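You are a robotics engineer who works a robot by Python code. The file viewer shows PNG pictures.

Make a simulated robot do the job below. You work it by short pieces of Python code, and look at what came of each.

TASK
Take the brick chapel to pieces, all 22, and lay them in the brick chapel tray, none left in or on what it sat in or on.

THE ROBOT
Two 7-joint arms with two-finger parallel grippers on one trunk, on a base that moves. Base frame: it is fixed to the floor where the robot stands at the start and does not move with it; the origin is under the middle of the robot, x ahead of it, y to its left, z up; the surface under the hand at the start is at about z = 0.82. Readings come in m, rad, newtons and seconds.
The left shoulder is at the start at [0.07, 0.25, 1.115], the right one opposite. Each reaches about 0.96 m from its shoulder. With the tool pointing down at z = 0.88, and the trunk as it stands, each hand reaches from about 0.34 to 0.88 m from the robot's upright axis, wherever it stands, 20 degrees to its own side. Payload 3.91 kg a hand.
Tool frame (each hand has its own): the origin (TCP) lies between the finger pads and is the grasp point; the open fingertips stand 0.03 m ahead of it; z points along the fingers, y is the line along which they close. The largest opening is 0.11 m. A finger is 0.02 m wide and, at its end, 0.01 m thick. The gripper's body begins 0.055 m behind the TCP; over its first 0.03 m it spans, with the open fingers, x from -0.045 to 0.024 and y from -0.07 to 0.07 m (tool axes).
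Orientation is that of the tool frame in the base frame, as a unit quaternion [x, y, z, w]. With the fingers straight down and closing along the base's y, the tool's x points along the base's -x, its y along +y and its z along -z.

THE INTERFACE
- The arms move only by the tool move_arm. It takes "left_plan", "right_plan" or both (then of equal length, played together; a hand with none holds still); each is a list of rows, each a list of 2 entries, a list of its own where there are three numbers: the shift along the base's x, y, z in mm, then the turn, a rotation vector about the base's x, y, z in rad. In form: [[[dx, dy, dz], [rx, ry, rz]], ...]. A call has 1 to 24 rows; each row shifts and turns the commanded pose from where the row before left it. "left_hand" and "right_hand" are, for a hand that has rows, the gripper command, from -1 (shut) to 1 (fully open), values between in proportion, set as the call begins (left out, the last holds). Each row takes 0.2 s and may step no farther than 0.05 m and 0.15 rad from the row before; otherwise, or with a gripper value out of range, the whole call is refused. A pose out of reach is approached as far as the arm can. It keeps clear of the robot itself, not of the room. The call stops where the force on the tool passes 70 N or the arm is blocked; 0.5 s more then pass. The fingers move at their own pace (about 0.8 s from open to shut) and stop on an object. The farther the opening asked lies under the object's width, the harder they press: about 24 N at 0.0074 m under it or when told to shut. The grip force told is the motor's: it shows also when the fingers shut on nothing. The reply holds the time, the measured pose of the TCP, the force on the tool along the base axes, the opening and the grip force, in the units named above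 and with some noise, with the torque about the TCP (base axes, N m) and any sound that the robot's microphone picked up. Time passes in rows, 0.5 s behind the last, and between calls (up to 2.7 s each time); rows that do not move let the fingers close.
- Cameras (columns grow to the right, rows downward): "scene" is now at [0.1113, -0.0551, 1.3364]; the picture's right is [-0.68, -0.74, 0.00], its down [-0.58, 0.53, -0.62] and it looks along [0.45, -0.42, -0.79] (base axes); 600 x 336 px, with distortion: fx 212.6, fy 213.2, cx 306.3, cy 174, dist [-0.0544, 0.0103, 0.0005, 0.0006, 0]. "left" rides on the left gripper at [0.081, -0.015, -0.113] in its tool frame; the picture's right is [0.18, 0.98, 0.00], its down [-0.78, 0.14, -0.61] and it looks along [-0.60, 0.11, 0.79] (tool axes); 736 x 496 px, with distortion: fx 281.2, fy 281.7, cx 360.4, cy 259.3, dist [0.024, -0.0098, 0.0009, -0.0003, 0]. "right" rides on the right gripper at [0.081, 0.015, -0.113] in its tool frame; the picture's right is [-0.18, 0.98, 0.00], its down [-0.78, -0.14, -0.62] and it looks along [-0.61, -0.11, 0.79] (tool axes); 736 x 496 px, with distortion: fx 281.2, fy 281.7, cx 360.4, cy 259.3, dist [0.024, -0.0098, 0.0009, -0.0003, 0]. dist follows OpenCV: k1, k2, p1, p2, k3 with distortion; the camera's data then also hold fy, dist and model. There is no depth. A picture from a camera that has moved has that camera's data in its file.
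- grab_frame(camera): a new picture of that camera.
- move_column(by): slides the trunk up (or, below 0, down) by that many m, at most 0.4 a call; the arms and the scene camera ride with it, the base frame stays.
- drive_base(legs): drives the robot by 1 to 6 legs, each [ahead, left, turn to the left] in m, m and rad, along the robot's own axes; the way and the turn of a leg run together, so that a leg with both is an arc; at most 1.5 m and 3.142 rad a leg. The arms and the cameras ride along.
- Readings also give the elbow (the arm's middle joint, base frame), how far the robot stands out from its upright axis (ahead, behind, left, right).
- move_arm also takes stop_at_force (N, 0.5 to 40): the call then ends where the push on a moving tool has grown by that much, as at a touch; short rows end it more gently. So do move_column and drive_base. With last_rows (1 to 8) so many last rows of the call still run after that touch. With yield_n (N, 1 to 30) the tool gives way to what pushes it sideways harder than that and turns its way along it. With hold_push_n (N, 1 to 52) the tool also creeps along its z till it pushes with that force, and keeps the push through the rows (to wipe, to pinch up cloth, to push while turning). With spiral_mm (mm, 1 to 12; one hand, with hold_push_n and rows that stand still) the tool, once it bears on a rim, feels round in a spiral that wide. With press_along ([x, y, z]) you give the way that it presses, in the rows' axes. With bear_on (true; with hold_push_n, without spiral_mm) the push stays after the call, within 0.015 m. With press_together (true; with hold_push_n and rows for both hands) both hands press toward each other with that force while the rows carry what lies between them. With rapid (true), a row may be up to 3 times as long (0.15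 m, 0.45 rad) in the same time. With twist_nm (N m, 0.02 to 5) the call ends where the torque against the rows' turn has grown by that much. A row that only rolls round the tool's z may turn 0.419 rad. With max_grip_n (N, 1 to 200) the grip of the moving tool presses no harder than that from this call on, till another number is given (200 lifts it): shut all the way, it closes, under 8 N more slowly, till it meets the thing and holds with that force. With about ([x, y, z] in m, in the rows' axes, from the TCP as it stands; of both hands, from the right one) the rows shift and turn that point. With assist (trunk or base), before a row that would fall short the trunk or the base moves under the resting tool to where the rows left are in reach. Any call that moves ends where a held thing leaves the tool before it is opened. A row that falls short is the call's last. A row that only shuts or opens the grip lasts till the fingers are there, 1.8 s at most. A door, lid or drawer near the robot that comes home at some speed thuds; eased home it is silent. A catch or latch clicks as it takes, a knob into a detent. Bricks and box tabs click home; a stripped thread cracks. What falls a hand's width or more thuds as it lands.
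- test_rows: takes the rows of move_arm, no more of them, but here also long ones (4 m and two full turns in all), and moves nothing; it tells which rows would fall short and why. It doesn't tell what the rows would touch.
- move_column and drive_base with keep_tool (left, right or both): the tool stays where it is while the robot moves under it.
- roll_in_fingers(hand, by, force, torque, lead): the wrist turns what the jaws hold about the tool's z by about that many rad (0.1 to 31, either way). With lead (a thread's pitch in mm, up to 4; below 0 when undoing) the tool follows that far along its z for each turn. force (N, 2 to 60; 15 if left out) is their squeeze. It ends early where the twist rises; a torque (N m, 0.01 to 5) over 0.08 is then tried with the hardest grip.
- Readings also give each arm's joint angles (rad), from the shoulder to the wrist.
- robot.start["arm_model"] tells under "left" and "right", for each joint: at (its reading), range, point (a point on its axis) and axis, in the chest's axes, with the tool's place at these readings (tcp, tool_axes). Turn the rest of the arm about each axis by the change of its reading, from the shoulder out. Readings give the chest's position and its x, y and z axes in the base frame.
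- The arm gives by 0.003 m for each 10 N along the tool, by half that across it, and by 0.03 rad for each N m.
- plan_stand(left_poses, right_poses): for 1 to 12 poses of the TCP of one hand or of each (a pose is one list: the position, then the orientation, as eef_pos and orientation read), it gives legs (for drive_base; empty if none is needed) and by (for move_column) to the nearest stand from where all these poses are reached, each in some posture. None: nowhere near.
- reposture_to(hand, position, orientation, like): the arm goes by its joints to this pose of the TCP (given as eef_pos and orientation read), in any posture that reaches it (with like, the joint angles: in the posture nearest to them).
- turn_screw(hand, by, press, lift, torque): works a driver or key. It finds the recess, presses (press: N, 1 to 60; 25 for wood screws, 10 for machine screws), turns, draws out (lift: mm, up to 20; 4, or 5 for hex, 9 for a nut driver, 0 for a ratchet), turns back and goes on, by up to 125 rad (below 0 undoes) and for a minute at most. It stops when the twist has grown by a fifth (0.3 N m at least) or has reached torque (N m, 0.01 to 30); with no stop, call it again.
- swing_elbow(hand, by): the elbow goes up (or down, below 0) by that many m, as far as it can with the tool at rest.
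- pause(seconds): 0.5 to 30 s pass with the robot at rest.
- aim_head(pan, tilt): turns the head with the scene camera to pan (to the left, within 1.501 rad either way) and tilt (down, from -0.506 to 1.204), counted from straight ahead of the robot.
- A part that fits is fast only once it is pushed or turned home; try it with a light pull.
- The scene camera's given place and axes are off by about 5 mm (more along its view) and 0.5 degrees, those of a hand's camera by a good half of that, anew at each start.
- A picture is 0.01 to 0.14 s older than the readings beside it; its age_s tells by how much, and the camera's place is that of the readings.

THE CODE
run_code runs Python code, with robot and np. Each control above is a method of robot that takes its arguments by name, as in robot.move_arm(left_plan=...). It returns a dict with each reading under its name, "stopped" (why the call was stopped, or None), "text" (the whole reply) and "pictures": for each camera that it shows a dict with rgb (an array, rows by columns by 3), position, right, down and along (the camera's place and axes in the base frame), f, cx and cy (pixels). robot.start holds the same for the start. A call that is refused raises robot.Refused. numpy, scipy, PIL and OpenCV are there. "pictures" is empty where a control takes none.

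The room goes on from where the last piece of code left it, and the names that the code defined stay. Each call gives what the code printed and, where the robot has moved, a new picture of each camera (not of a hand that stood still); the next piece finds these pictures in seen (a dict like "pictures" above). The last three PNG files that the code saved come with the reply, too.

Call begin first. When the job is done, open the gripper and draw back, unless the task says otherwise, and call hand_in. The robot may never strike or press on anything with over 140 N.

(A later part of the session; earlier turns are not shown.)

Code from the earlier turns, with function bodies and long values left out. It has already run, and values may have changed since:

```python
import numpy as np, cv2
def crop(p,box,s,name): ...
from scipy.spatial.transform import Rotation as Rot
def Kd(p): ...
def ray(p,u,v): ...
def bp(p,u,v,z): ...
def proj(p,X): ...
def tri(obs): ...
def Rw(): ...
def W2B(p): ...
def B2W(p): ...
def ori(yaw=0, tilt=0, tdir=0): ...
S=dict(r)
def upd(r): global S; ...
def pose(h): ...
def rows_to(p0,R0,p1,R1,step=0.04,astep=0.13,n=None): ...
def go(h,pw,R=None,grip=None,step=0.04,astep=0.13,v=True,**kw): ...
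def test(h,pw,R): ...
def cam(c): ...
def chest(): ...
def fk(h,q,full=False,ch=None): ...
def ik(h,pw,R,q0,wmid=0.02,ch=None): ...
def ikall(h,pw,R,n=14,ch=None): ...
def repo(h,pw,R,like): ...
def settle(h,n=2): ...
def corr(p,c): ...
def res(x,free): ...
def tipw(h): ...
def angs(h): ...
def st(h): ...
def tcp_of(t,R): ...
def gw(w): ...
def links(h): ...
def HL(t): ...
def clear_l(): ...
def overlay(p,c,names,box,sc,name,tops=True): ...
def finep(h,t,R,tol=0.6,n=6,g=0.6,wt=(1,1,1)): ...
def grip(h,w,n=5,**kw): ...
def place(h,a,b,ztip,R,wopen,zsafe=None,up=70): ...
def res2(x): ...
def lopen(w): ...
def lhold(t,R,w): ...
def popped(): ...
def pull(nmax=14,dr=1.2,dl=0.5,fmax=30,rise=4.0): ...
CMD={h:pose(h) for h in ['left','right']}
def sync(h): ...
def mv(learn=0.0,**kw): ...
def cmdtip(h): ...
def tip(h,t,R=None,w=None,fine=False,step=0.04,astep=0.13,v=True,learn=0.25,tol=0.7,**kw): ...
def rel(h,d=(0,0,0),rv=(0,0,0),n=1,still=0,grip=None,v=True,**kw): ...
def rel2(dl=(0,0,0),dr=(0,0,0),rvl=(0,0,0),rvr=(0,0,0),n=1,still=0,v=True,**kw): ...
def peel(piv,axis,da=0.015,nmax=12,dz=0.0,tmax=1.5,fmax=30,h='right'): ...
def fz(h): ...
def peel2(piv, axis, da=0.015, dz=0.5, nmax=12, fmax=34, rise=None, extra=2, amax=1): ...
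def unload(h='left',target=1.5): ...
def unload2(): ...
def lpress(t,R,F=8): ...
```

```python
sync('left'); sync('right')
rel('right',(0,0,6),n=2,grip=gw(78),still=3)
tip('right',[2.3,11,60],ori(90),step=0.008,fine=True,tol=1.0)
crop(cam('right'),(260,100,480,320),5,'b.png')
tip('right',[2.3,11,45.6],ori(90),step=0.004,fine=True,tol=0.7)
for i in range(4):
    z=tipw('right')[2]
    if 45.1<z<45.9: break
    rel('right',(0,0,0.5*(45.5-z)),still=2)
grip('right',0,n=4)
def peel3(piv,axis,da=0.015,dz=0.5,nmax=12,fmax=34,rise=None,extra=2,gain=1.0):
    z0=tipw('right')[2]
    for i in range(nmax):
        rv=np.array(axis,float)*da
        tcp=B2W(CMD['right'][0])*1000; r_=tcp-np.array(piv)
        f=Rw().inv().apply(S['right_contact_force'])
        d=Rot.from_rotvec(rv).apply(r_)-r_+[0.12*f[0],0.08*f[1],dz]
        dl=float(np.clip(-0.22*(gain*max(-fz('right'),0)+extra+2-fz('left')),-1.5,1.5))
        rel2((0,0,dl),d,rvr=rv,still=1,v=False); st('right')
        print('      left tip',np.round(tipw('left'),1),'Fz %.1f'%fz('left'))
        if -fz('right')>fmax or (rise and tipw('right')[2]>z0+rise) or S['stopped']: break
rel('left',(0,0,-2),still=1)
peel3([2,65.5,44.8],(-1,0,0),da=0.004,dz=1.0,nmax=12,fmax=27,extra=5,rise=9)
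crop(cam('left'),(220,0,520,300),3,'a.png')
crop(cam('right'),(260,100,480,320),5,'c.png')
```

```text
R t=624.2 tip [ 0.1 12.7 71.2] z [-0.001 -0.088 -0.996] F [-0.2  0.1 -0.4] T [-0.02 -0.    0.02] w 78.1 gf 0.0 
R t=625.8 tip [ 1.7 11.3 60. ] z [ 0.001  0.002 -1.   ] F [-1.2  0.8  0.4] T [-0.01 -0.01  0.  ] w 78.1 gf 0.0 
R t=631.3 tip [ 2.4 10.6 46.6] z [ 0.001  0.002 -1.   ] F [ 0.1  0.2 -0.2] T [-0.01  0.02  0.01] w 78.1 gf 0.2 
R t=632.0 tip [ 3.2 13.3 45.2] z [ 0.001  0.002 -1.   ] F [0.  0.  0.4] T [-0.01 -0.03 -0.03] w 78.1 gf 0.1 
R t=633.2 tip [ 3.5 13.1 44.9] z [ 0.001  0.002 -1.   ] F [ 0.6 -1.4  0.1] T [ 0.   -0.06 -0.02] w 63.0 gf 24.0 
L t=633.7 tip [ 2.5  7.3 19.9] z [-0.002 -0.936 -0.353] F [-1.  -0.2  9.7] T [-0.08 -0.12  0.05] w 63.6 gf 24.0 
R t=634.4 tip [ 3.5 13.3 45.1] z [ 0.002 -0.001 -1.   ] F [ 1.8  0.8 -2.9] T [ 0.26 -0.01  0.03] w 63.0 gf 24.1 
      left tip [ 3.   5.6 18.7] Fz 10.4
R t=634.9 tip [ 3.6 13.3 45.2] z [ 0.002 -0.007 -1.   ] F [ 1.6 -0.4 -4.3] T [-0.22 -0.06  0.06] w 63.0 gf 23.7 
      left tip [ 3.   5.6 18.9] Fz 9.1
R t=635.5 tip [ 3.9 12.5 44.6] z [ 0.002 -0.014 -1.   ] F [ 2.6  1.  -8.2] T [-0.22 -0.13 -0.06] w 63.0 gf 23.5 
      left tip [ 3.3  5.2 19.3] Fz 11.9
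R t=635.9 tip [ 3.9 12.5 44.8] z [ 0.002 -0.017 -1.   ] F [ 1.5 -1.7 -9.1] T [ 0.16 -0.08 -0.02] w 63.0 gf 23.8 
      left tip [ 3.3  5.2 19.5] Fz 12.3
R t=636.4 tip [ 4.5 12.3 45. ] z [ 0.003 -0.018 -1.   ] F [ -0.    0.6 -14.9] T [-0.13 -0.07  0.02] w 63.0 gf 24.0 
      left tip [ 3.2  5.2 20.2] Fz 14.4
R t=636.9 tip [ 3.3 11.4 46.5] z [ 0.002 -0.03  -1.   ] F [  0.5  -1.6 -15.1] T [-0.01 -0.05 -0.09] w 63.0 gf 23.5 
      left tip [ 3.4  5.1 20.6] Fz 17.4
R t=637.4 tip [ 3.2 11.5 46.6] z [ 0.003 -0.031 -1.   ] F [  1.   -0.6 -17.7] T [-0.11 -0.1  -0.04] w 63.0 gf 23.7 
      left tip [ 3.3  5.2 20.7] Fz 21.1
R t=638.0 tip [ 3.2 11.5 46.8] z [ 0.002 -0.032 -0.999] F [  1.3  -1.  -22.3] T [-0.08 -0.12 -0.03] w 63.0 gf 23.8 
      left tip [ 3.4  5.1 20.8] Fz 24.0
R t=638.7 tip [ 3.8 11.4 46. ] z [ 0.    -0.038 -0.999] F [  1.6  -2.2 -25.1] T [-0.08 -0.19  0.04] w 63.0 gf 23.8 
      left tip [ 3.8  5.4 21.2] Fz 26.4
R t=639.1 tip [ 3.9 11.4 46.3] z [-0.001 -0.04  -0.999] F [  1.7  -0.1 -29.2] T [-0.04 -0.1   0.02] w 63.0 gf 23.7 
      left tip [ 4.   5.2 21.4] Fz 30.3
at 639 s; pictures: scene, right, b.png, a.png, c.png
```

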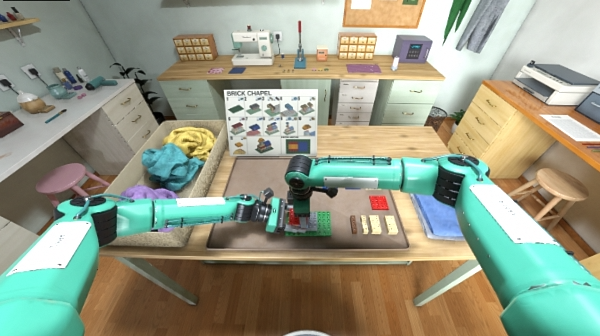

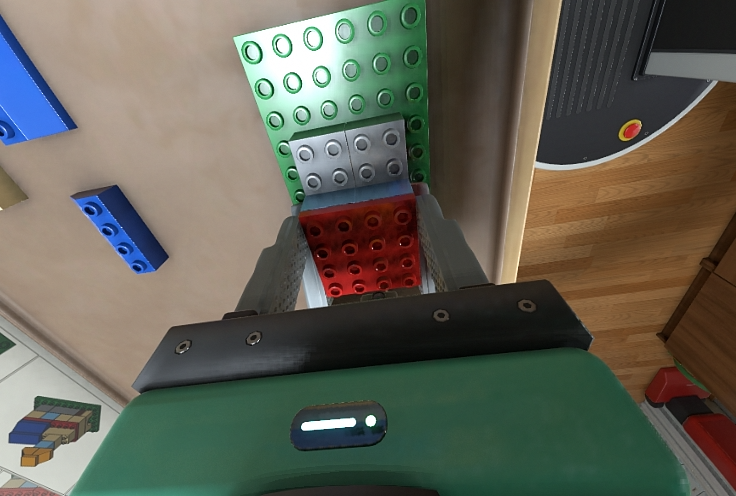

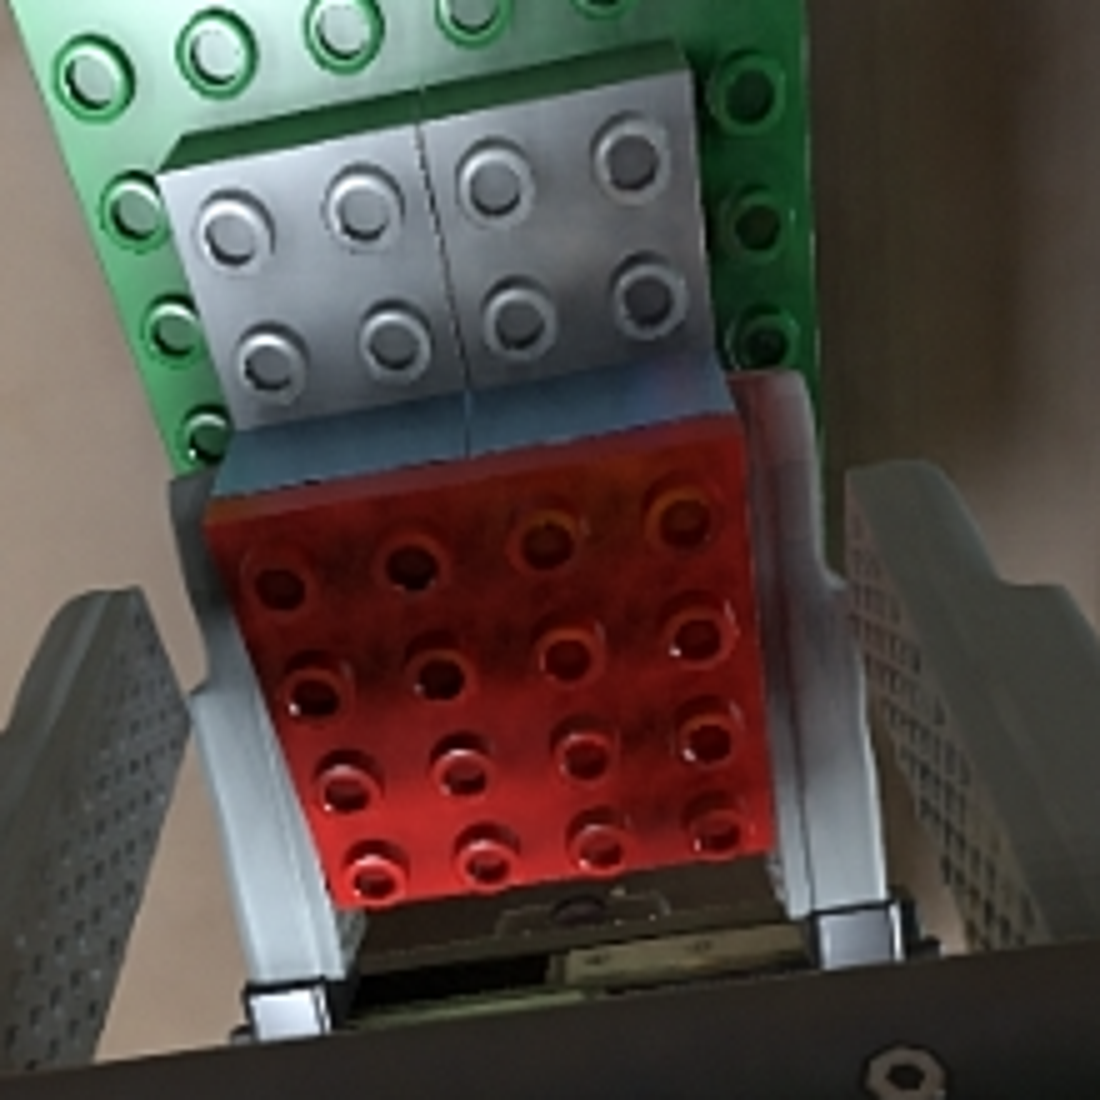

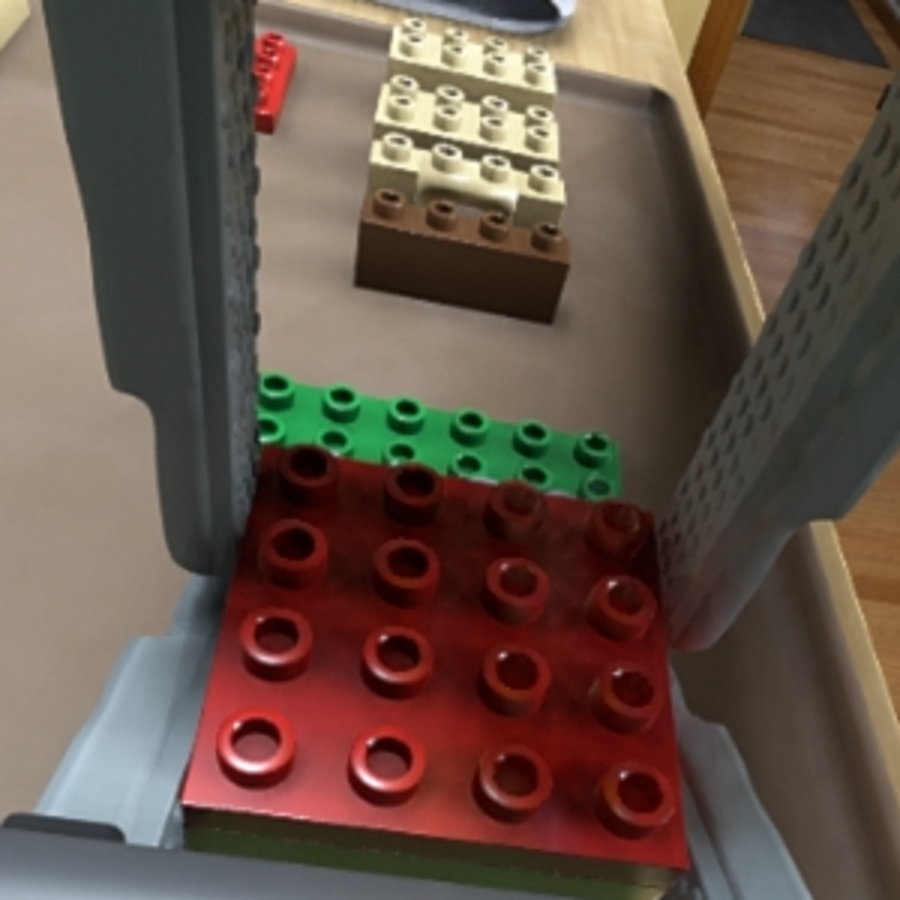

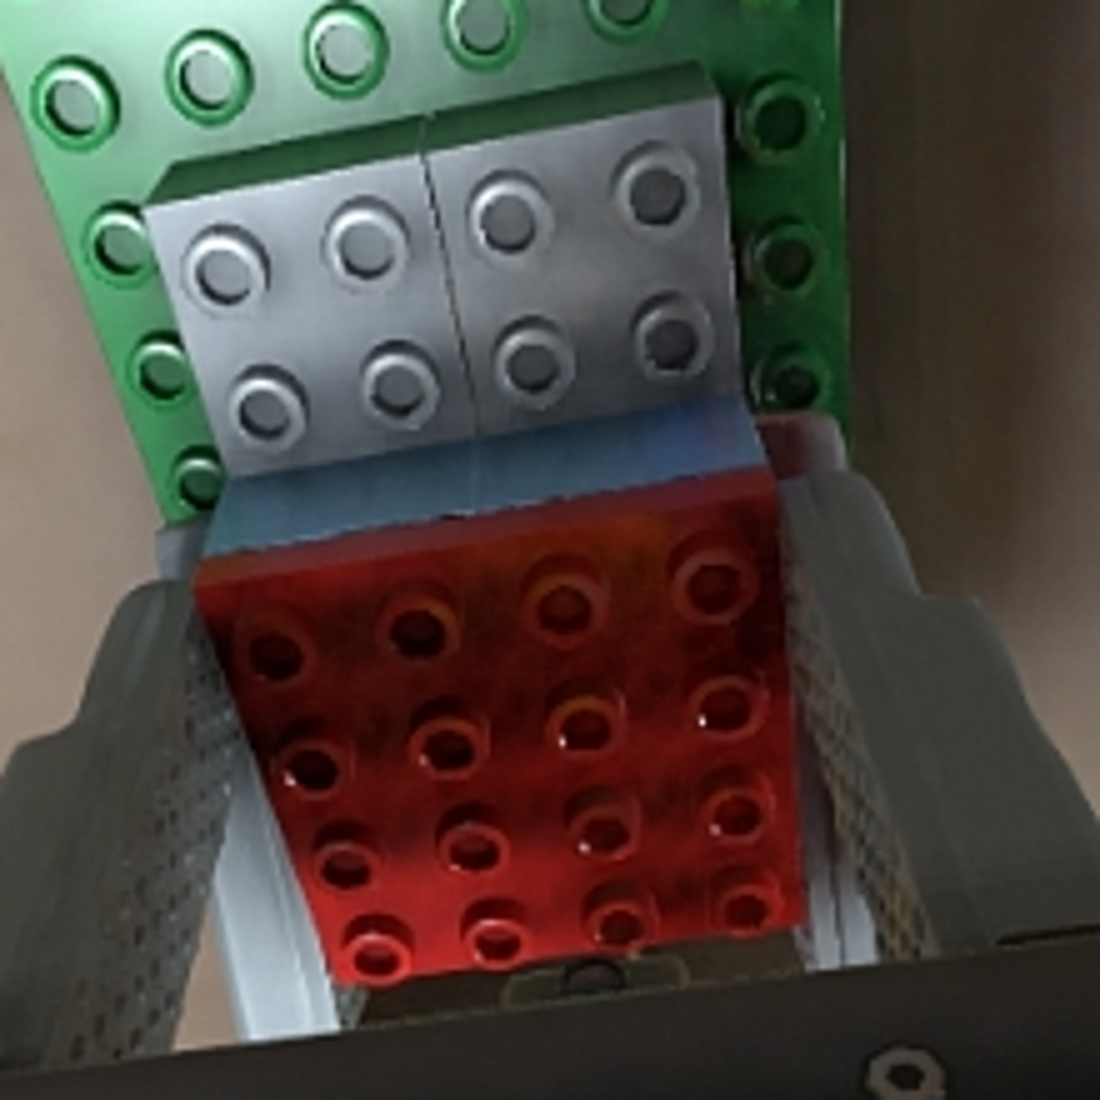

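```python
def unload2():
    for i in range(8):
        if abs(fz('left')-3)<3.5 and abs(fz('right'))<2.5: break
        f=Rw().inv().apply(S['right_contact_force'])
        rel2((0,0,float(np.clip(0.2*(fz('left')-3),-3,3))),np.clip(0.25*f,-3,3),still=2,v=False)
    st('right');st('left')
unload2()
grip('right',74,n=3); sync('right')
tip('right',[3.5,10,46.2],ori(90),step=0.004,fine=True,tol=0.7)
for i in range(5):
    z=tipw('right')[2]
    if 45.7<z<46.6: break
    rel('right',(0,0,0.5*(46.1-z)),still=2)
grip('left',70,n=2); grip('left',0,n=6,max_grip_n=10)
grip('right',0,n=4)
```

```text
R t=642.6 tip [ 3.  10.  44.9] z [-0.001 -0.033 -0.999] F [-1.2  0.7 -0.7] T [ 0.31 -0.1   0.03] w 63.0 gf 24.3 
L t=642.6 tip [ 4.7  4.4 19.2] z [ 0.001 -0.938 -0.348] F [ 3.  -1.1  3.9] T [-0.08  0.13 -0.16] w 63.3 gf 24.3 
R t=643.6 tip [ 5.2  9.4 45.9] z [-0.001 -0.043 -0.999] F [-0.2  1.2  0. ] T [-0.04  0.03  0.  ] w 74.1 gf 0.1 
R t=647.0 tip [ 3.4 10.4 46.2] z [ 0.004  0.002 -1.   ] F [ 0.4 -0.   0.1] T [-0.02 -0.   -0.03] w 74.1 gf 0.1 
L t=647.8 tip [ 3.7  6.2 19.7] z [ 0.003 -0.936 -0.352] F [-0.4  0.9  2. ] T [-0.01 -0.02  0.01] w 70.5 gf 0.1 
L t=650.0 tip [ 3.4  6.  19.7] z [-0.    -0.936 -0.352] F [ 0.7 -0.3 -0.7] T [ 0.02 -0.05 -0.03] w 63.5 gf 10.0 
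R t=651.2 tip [ 3.4 10.  46.2] z [ 0.001  0.002 -1.   ] F [0.8 1.3 0. ] T [ 0.07 -0.05  0.02] w 62.9 gf 23.9
at 651 s; pictures: scene
```

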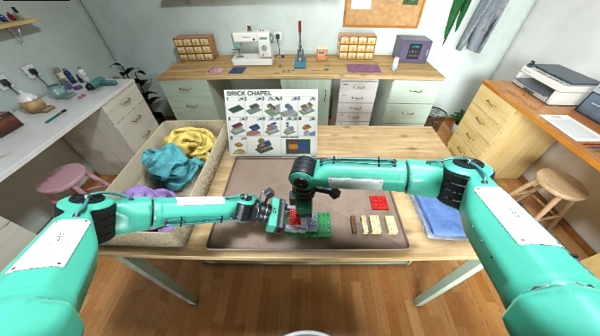

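```python
rel('left',(0,0,-2.5),still=1)
peel3([3.5,65.5,44.8],(-1,0,0),da=0.005,dz=1.0,nmax=12,fmax=27,extra=5,rise=8)
crop(cam('left'),(220,0,520,300),3,'a.png')
crop(cam('right'),(260,100,480,320),5,'c.png')
```

```text
L t=651.7 tip [ 3.4  5.8 19.7] z [ 0.003 -0.936 -0.352] F [-0.7  1.9  6.9] T [ 0.14  0.11 -0.11] w 63.5 gf 9.6 
R t=652.2 tip [ 3.6 10.  46.4] z [ 0.005 -0.004 -1.   ] F [ 2.3 -2.5 -1.2] T [ 0.28  0.07 -0.08] w 62.9 gf 24.0 
      left tip [ 3.3  5.9 19.9] Fz 8.9
R t=652.7 tip [ 3.6 10.  46.5] z [ 0.005 -0.007 -1.   ] F [ 1.7  0.6 -5.1] T [ 0.14 -0.13 -0.02] w 62.9 gf 23.8 
      left tip [ 3.2  5.9 19.9] Fz 9.2
R t=653.3 tip [ 3.1  9.5 46.4] z [ 0.004 -0.014 -1.   ] F [ 1.1  2.1 -6.5] T [ 0.06 -0.05 -0.02] w 62.9 gf 24.4 
      left tip [ 3.1  7.6 19.2] Fz 10.4
R t=654.0 tip [ 3.4  9.8 48.2] z [ 0.002 -0.022 -1.   ] F [  1.3  -0.8 -11.2] T [ 0.04  0.01 -0.15] w 62.9 gf 23.8 
      left tip [ 4.1  6.9 19.3] Fz 11.6
R t=654.6 tip [ 3.7  9.3 48.5] z [ 0.003 -0.025 -1.   ] F [  2.   -0.8 -14.8] T [-0.14 -0.1  -0.03] w 62.9 gf 24.3 
      left tip [ 4.4  5.3 19.9] Fz 13.8
R t=655.1 tip [ 3.  10.  48.3] z [ 0.002 -0.032 -0.999] F [  2.6  -2.7 -14.8] T [ 0.18 -0.03  0.  ] w 62.9 gf 24.1 
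      left tip [ 4.5  5.6 20.2] Fz 17.2
R t=655.7 tip [ 3.   9.7 48.3] z [ 0.002 -0.032 -0.999] F [  3.6   0.4 -19. ] T [-0.05  0.01 -0.11] w 62.9 gf 24.4 
      left tip [ 4.3  5.3 20.2] Fz 23.1
R t=656.1 tip [ 4.7  9.7 48.1] z [ 0.003 -0.041 -0.999] F [  2.2  -1.1 -23.2] T [ 0.07 -0.07 -0.09] w 62.9 gf 24.3 
      left tip [ 5.5  4.4 20.1] Fz 24.2
R t=656.6 tip [ 4.6  9.7 48.2] z [ 0.003 -0.041 -0.999] F [  1.8  -0.6 -28.6] T [-0.   -0.04 -0.18] w 62.9 gf 23.4 
      left tip [ 5.3  4.4 20.1] Fz 28.8
at 657 s; pictures: scene, a.png, c.png
```

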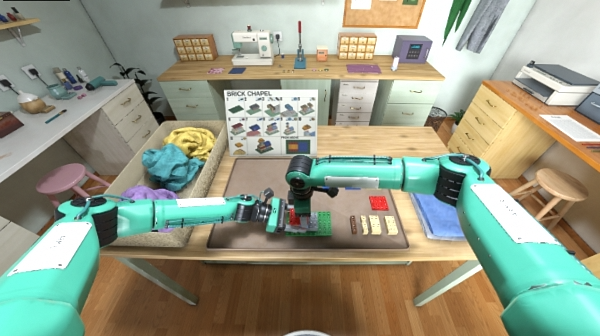

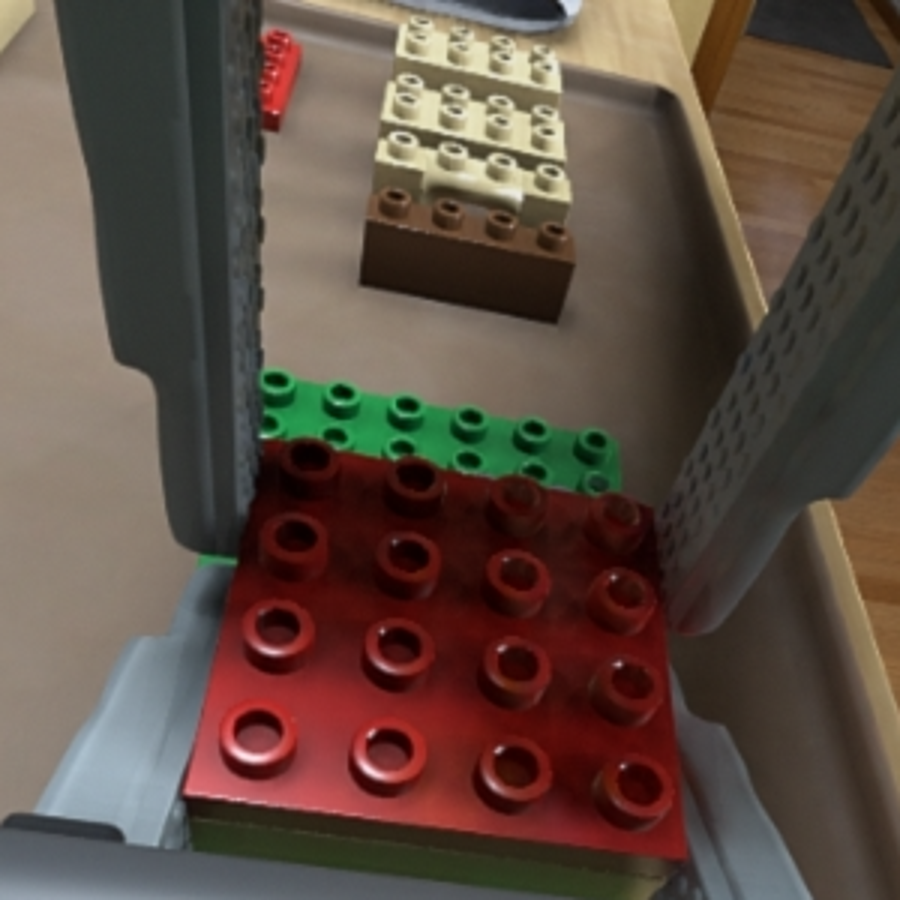

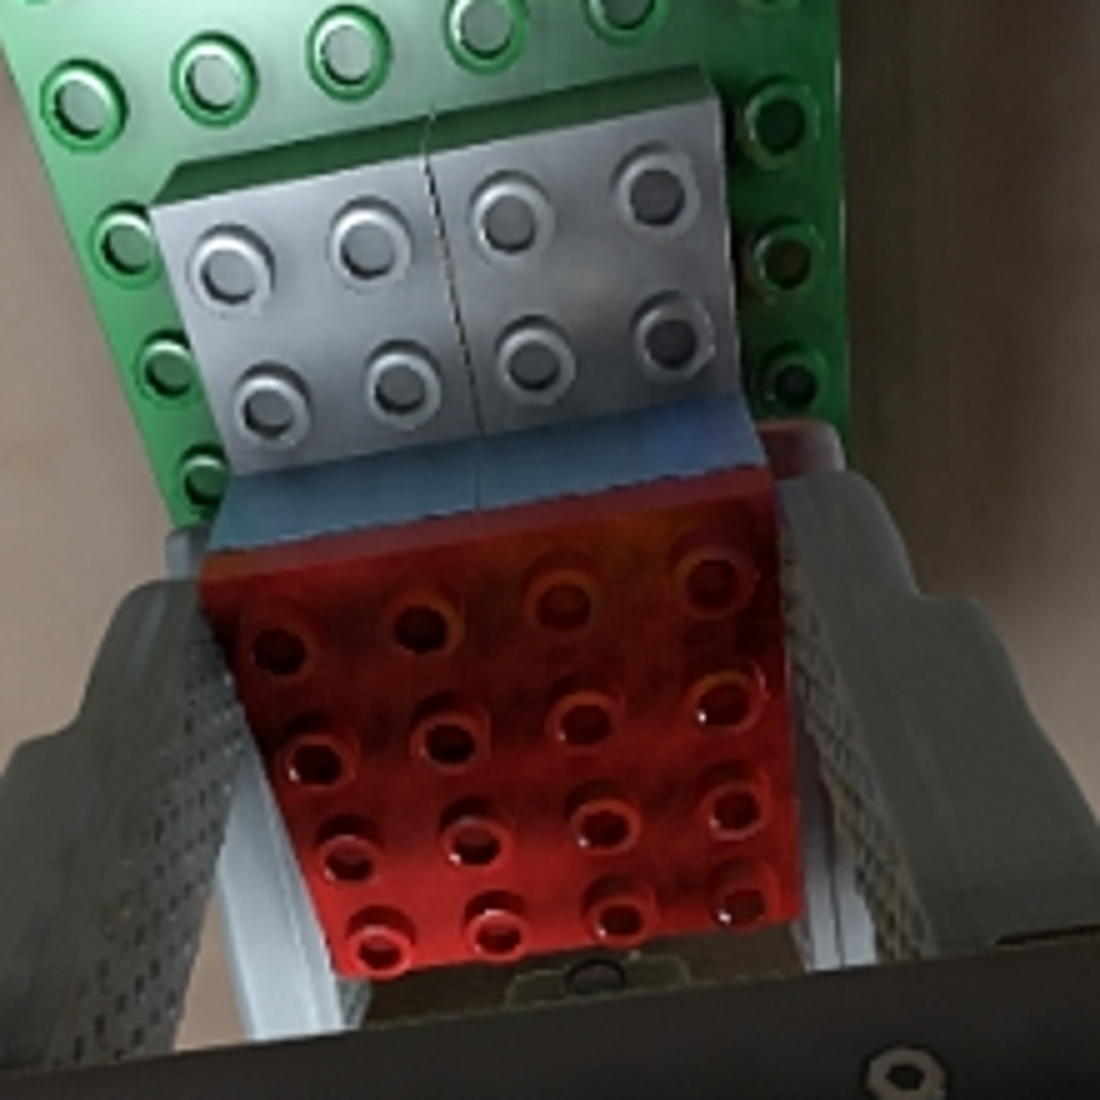

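```python
rel2(still=2)
z0=tipw('right')[2]
for i,sg in enumerate([1,-2,2,-2,2,-1]):
    ab=pose('right')[1].apply([0,0,0.028])
    rel('right',(0,0,0),(0,0.012*sg,0),n=1,still=2,about=list(ab))
    if S['stopped'] or tipw('right')[2]>z0+5: break
st('left')
crop(cam('left'),(220,0,520,300),3,'a.png')
crop(cam('right'),(260,100,480,320),5,'c.png')
```

```text
R t=657.3 tip [ 4.5  9.7 48.4] z [ 0.005 -0.045 -0.999] F [  1.1  -1.2 -26.2] T [-0.02 -0.05 -0.04] w 62.9 gf 24.2 
L t=657.3 tip [ 5.3  4.4 20.1] z [ 0.002 -0.945 -0.327] F [ 0.4  0.9 28.3] T [-0.62  0.01  0.06] w 63.6 gf 9.6 
R t=658.0 tip [ 3.9  9.8 49.9] z [-0.006 -0.049 -0.999] F [  2.   -1.  -27.8] T [-0.06 -0.12 -0.02] w 62.9 gf 24.3 
R t=658.7 tip [ 5.2 10.4 50.5] z [ 0.004 -0.047 -0.999] F [  1.1   0.2 -26.4] T [ 0.11  0.16 -0.05] w 62.9 gf 24.3 
R t=659.4 tip [ 5.8  9.  50.4] z [-0.012 -0.044 -0.999] F [ -0.4   0.7 -25.9] T [ 0.04 -0.08  0.07] w 62.9 gf 23.7 
R t=660.1 tip [ 4.5  8.9 50.5] z [ 0.009 -0.046 -0.999] F [  0.8  -0.4 -24.5] T [ 0.04  0.02 -0.01] w 62.9 gf 24.4 
R t=660.8 tip [ 5.3  8.8 51.9] z [-0.012 -0.047 -0.999] F [  0.5  -1.6 -22.5] T [0.   0.   0.01] w 63.0 gf 23.9 
R t=661.5 tip [ 5.5  8.7 52.2] z [-0.    -0.048 -0.999] F [  2.   -2.  -23.6] T [ 0.01  0.01 -0.01] w 63.0 gf 24.1 
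L t=661.5 tip [ 5.5  4.2 19.7] z [ 0.001 -0.944 -0.33 ] F [-0.9 -0.9 26.4] T [-0.34  0.11 -0.04] w 63.6 gf 9.5
at 662 s; pictures: scene, a.png, c.png
```

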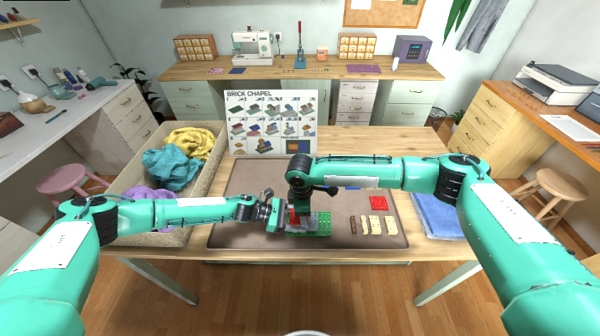

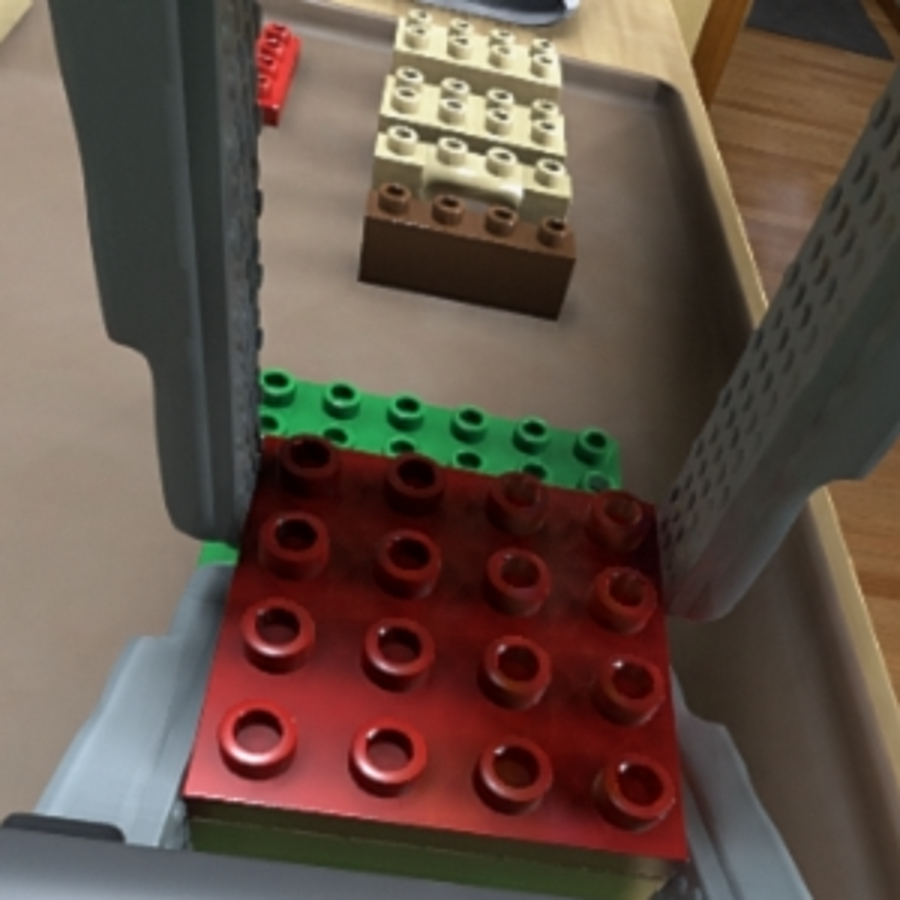

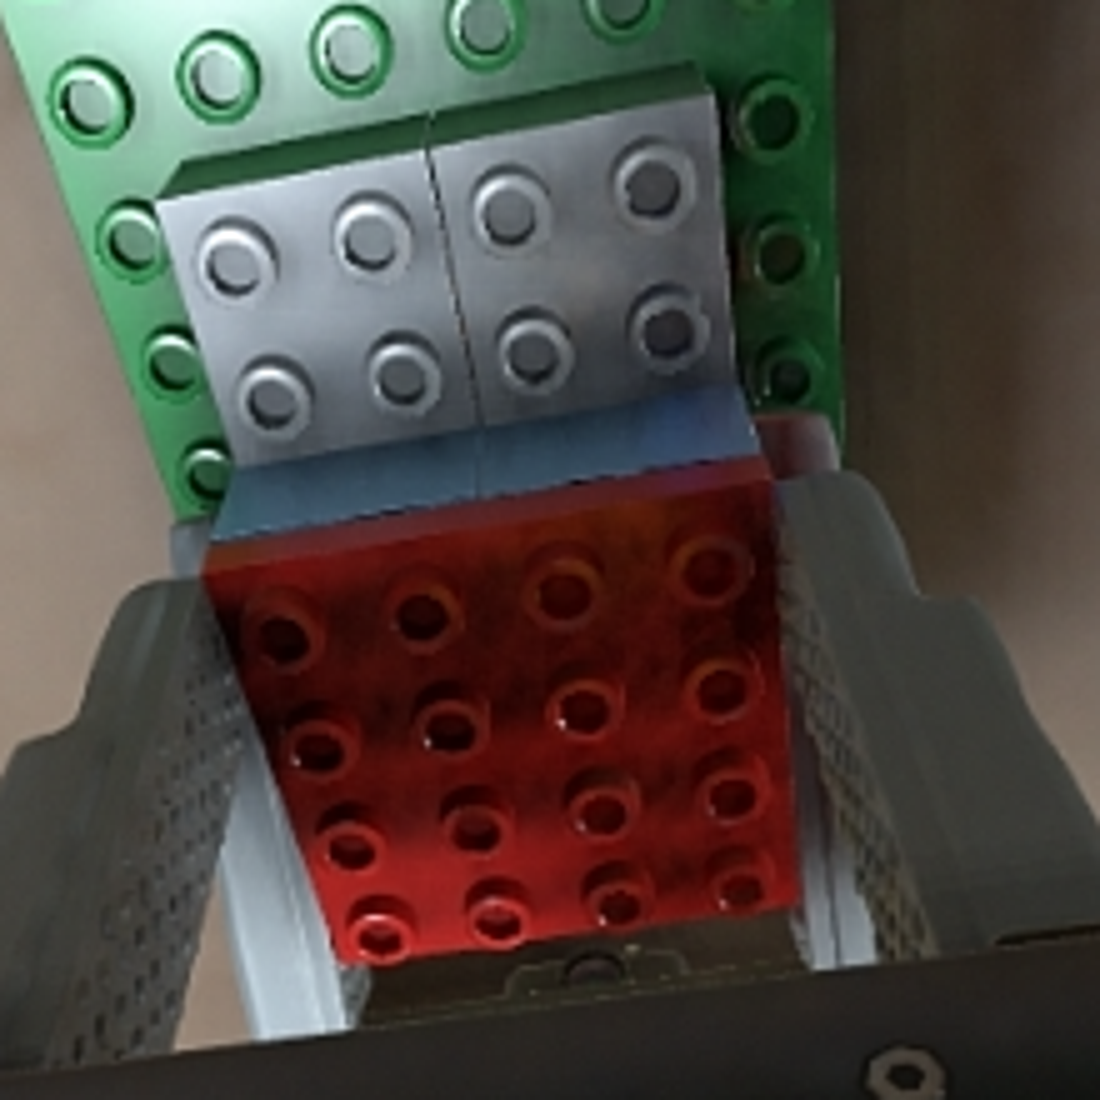

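```python
unload2()
grip('right',80,n=3); sync('right')
tip('right',[4,5,80],ori(90),step=0.012,v=False)
tip('right',[4,-20,50],ori(90,45,90),w=100,step=0.02,astep=0.08)
VR=cam('right'); crop(VR,(240,60,500,320),5,'a.png')
tip('right',[0,-20,110],ori(90),step=0.02,v=False)
tip('right',[-15,15,95],ori(0),w=100,v=False)
tip('right',[-25,12,75],ori(0,30,0),step=0.02,astep=0.08)
VR2=cam('right'); crop(VR2,(240,60,540,320),5,'b.png')
```

```text
R t=663.6 tip [ 4.6  8.7 50.1] z [-0.002 -0.044 -0.999] F [-1.3 -0.4  0.2] T [ 0.02  0.03 -0.01] w 63.0 gf 24.1 
L t=663.6 tip [ 4.5  5.2 19.2] z [-0.003 -0.934 -0.356] F [ 4.5 -2.4  5.4] T [ 0.12  0.05 -0.09] w 63.6 gf 9.3 
R t=664.6 tip [ 4.6  9.  50.2] z [-0.003 -0.046 -0.999] F [ 0.5 -0.6  0.4] T [ 0.   -0.01 -0.04] w 79.9 gf 0.0 
R t=668.8 tip [  4.  -19.3  49.5] z [ 0.006  0.704 -0.71 ] F [0.1 0.2 0.3] T [ 0.02 -0.01 -0.02] w 99.8 gf 0.0 
R t=676.9 tip [-25.   10.5  75.4] z [ 0.494 -0.001 -0.869] F [-1.  -0.3  0.3] T [ 0.01 -0.02  0.  ] w 99.8 gf 0.1
at 677 s; pictures: scene, right, a.png, b.png
```

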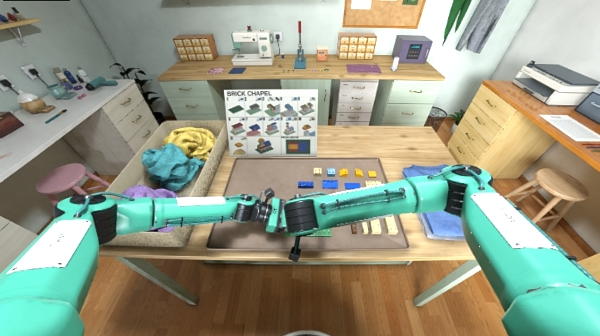

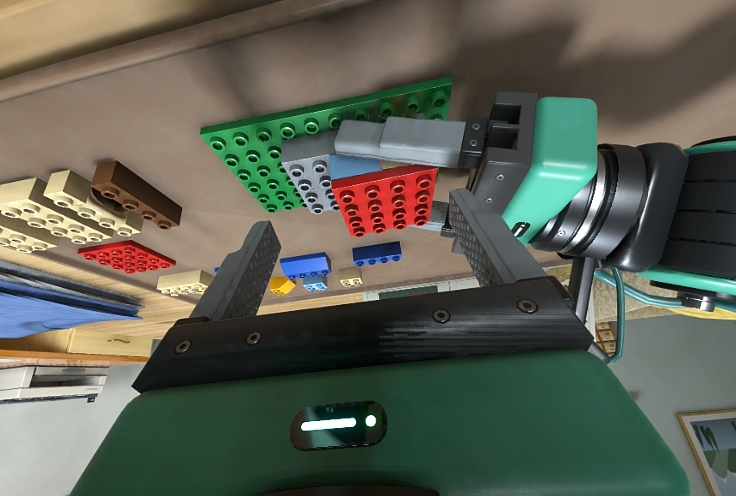

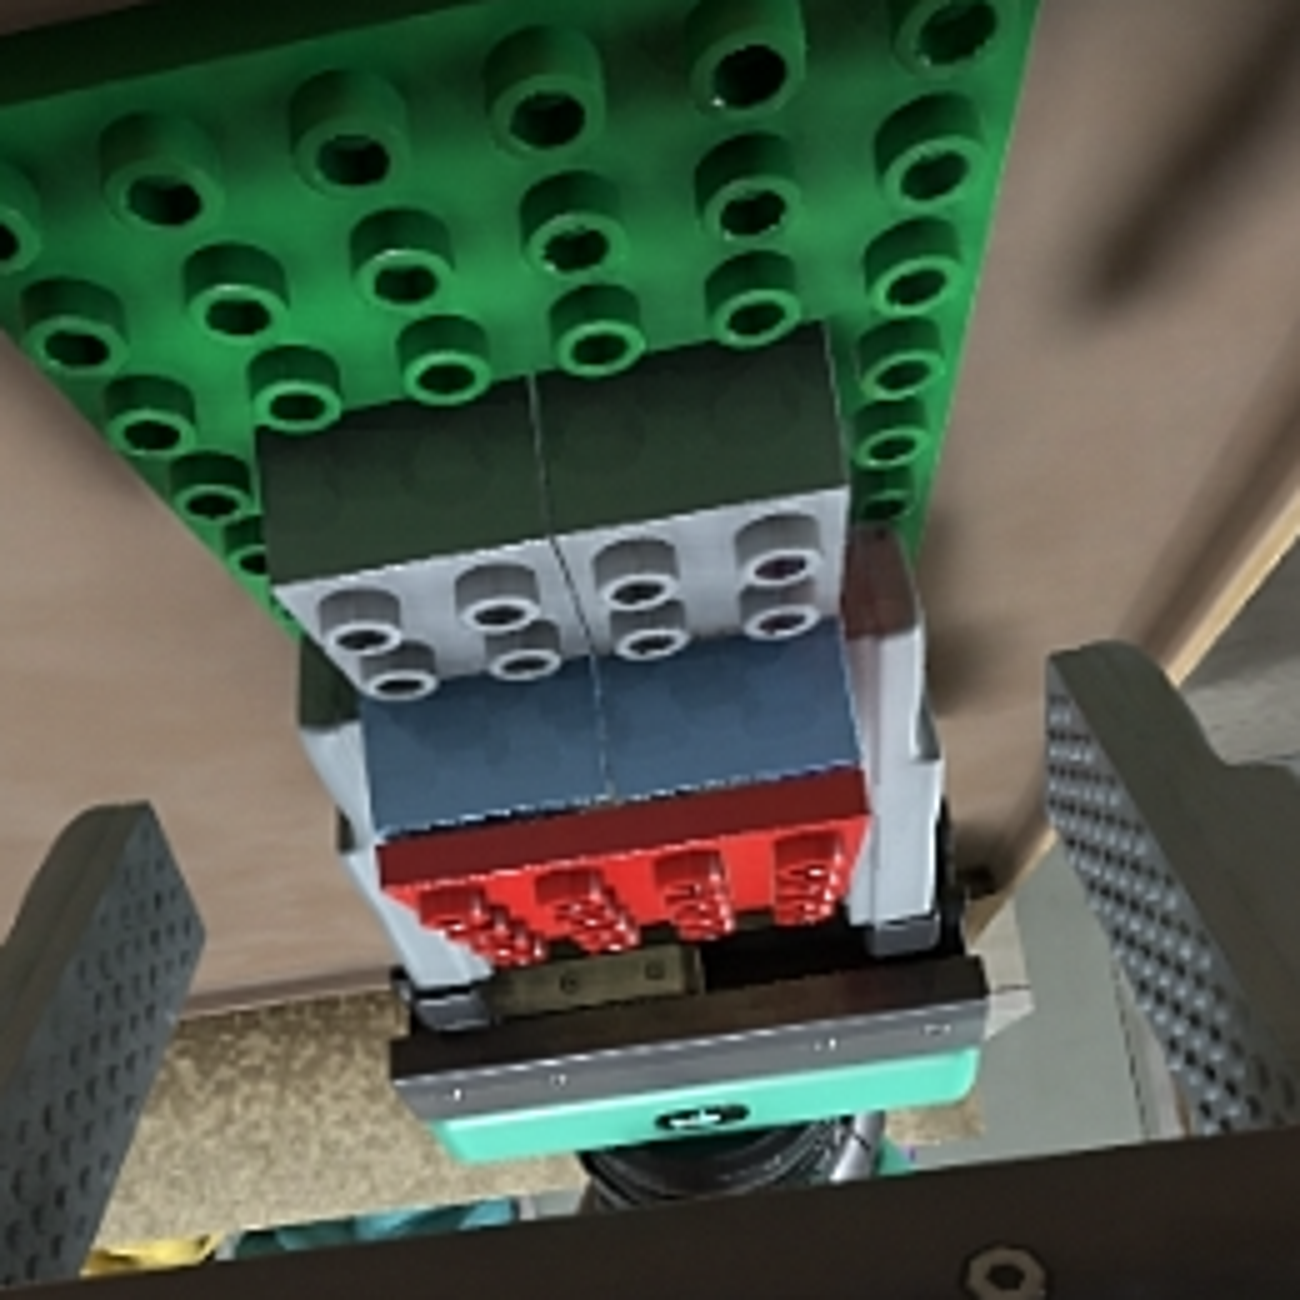

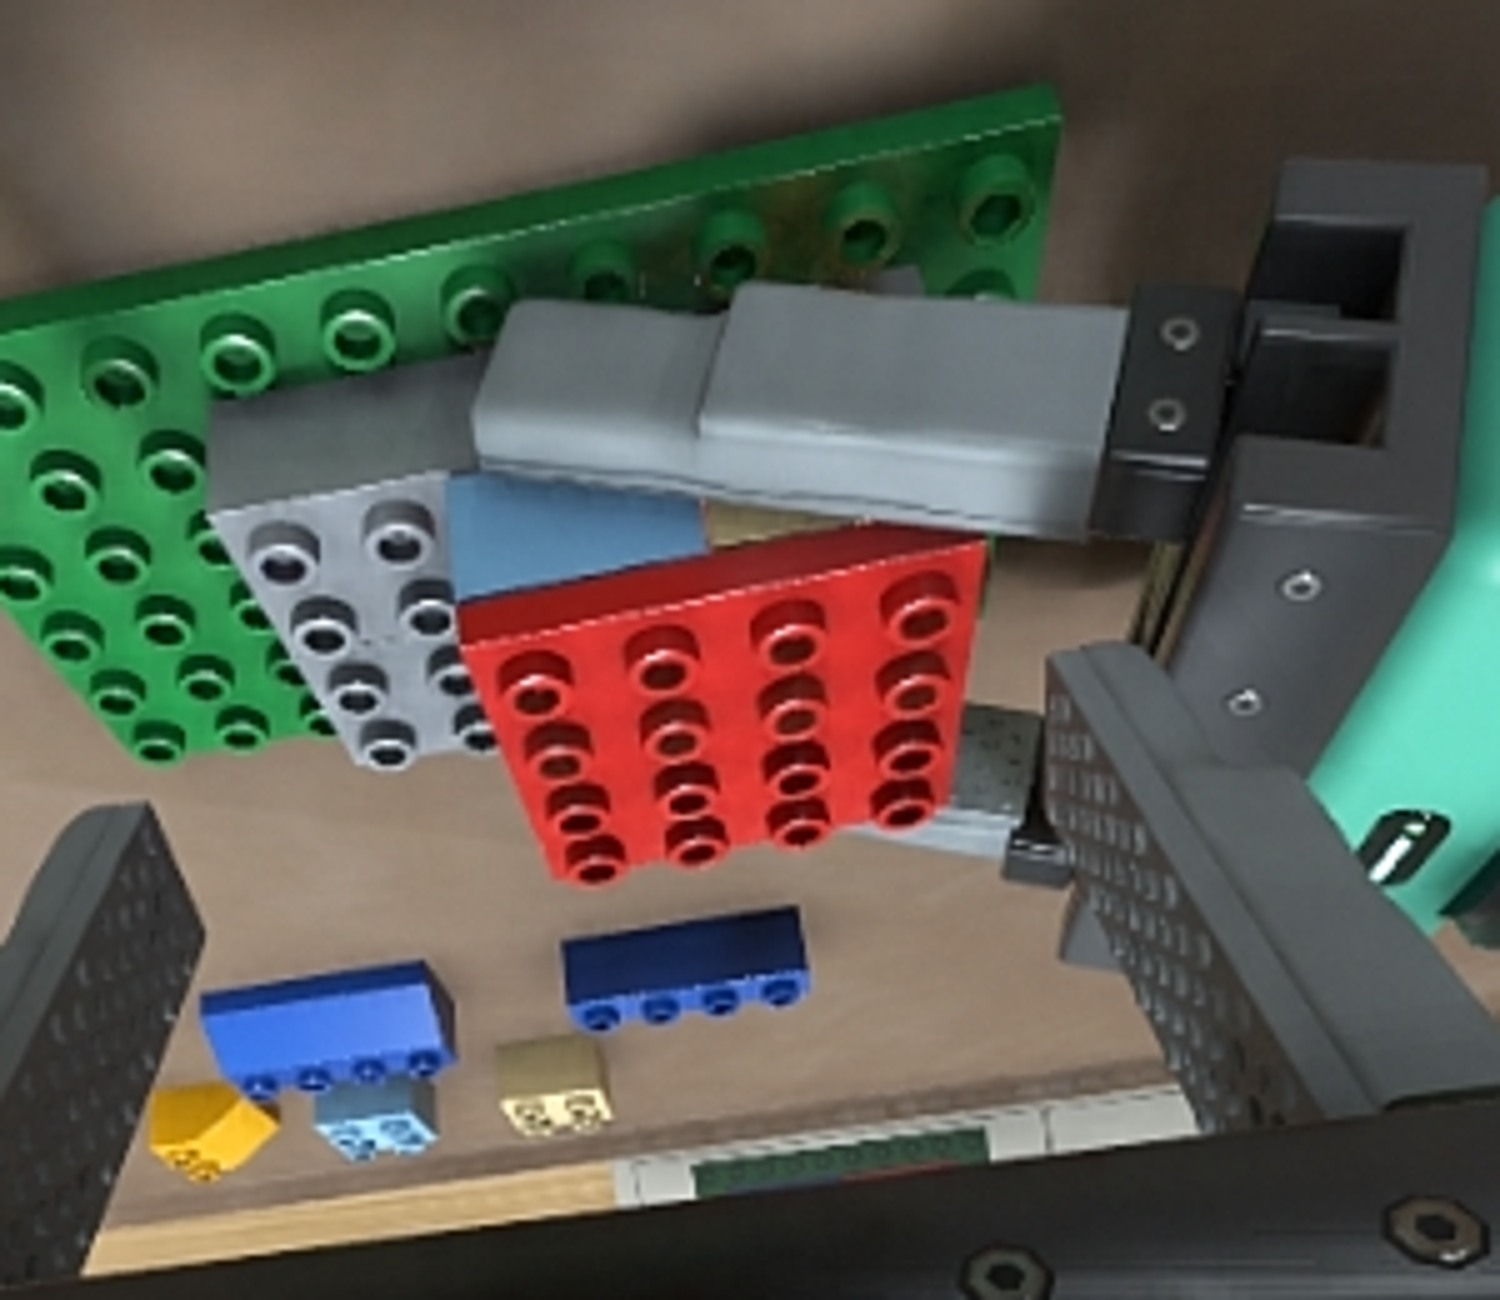

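```python
tip('right',[-15,10,100],ori(0),astep=0.08,v=False)
tip('right',[4,-4,100],ori(90),w=78,v=False)
grip('left',70,n=3)
tip('right',[4,-4,60],ori(90),step=0.012,fine=True,tol=1.0)
VR=cam('right'); overlay(VR,'right',['plate','rR','gB'],(220,40,520,320),4,'b.png')
```

```text
L t=683.1 tip [ 2.8  6.4 18.2] z [ 0.002 -0.937 -0.351] F [ 0.1 -0.8  0.8] T [-0.01 -0.02  0.03] w 69.7 gf 0.1 
R t=685.5 tip [ 3.6 -4.4 59.5] z [ 0.004  0.005 -1.   ] F [0.5 0.1 0.5] T [-0.02 -0.    0.02] w 78.1 gf 0.1
at 685 s; pictures: scene, right, left, b.png
```

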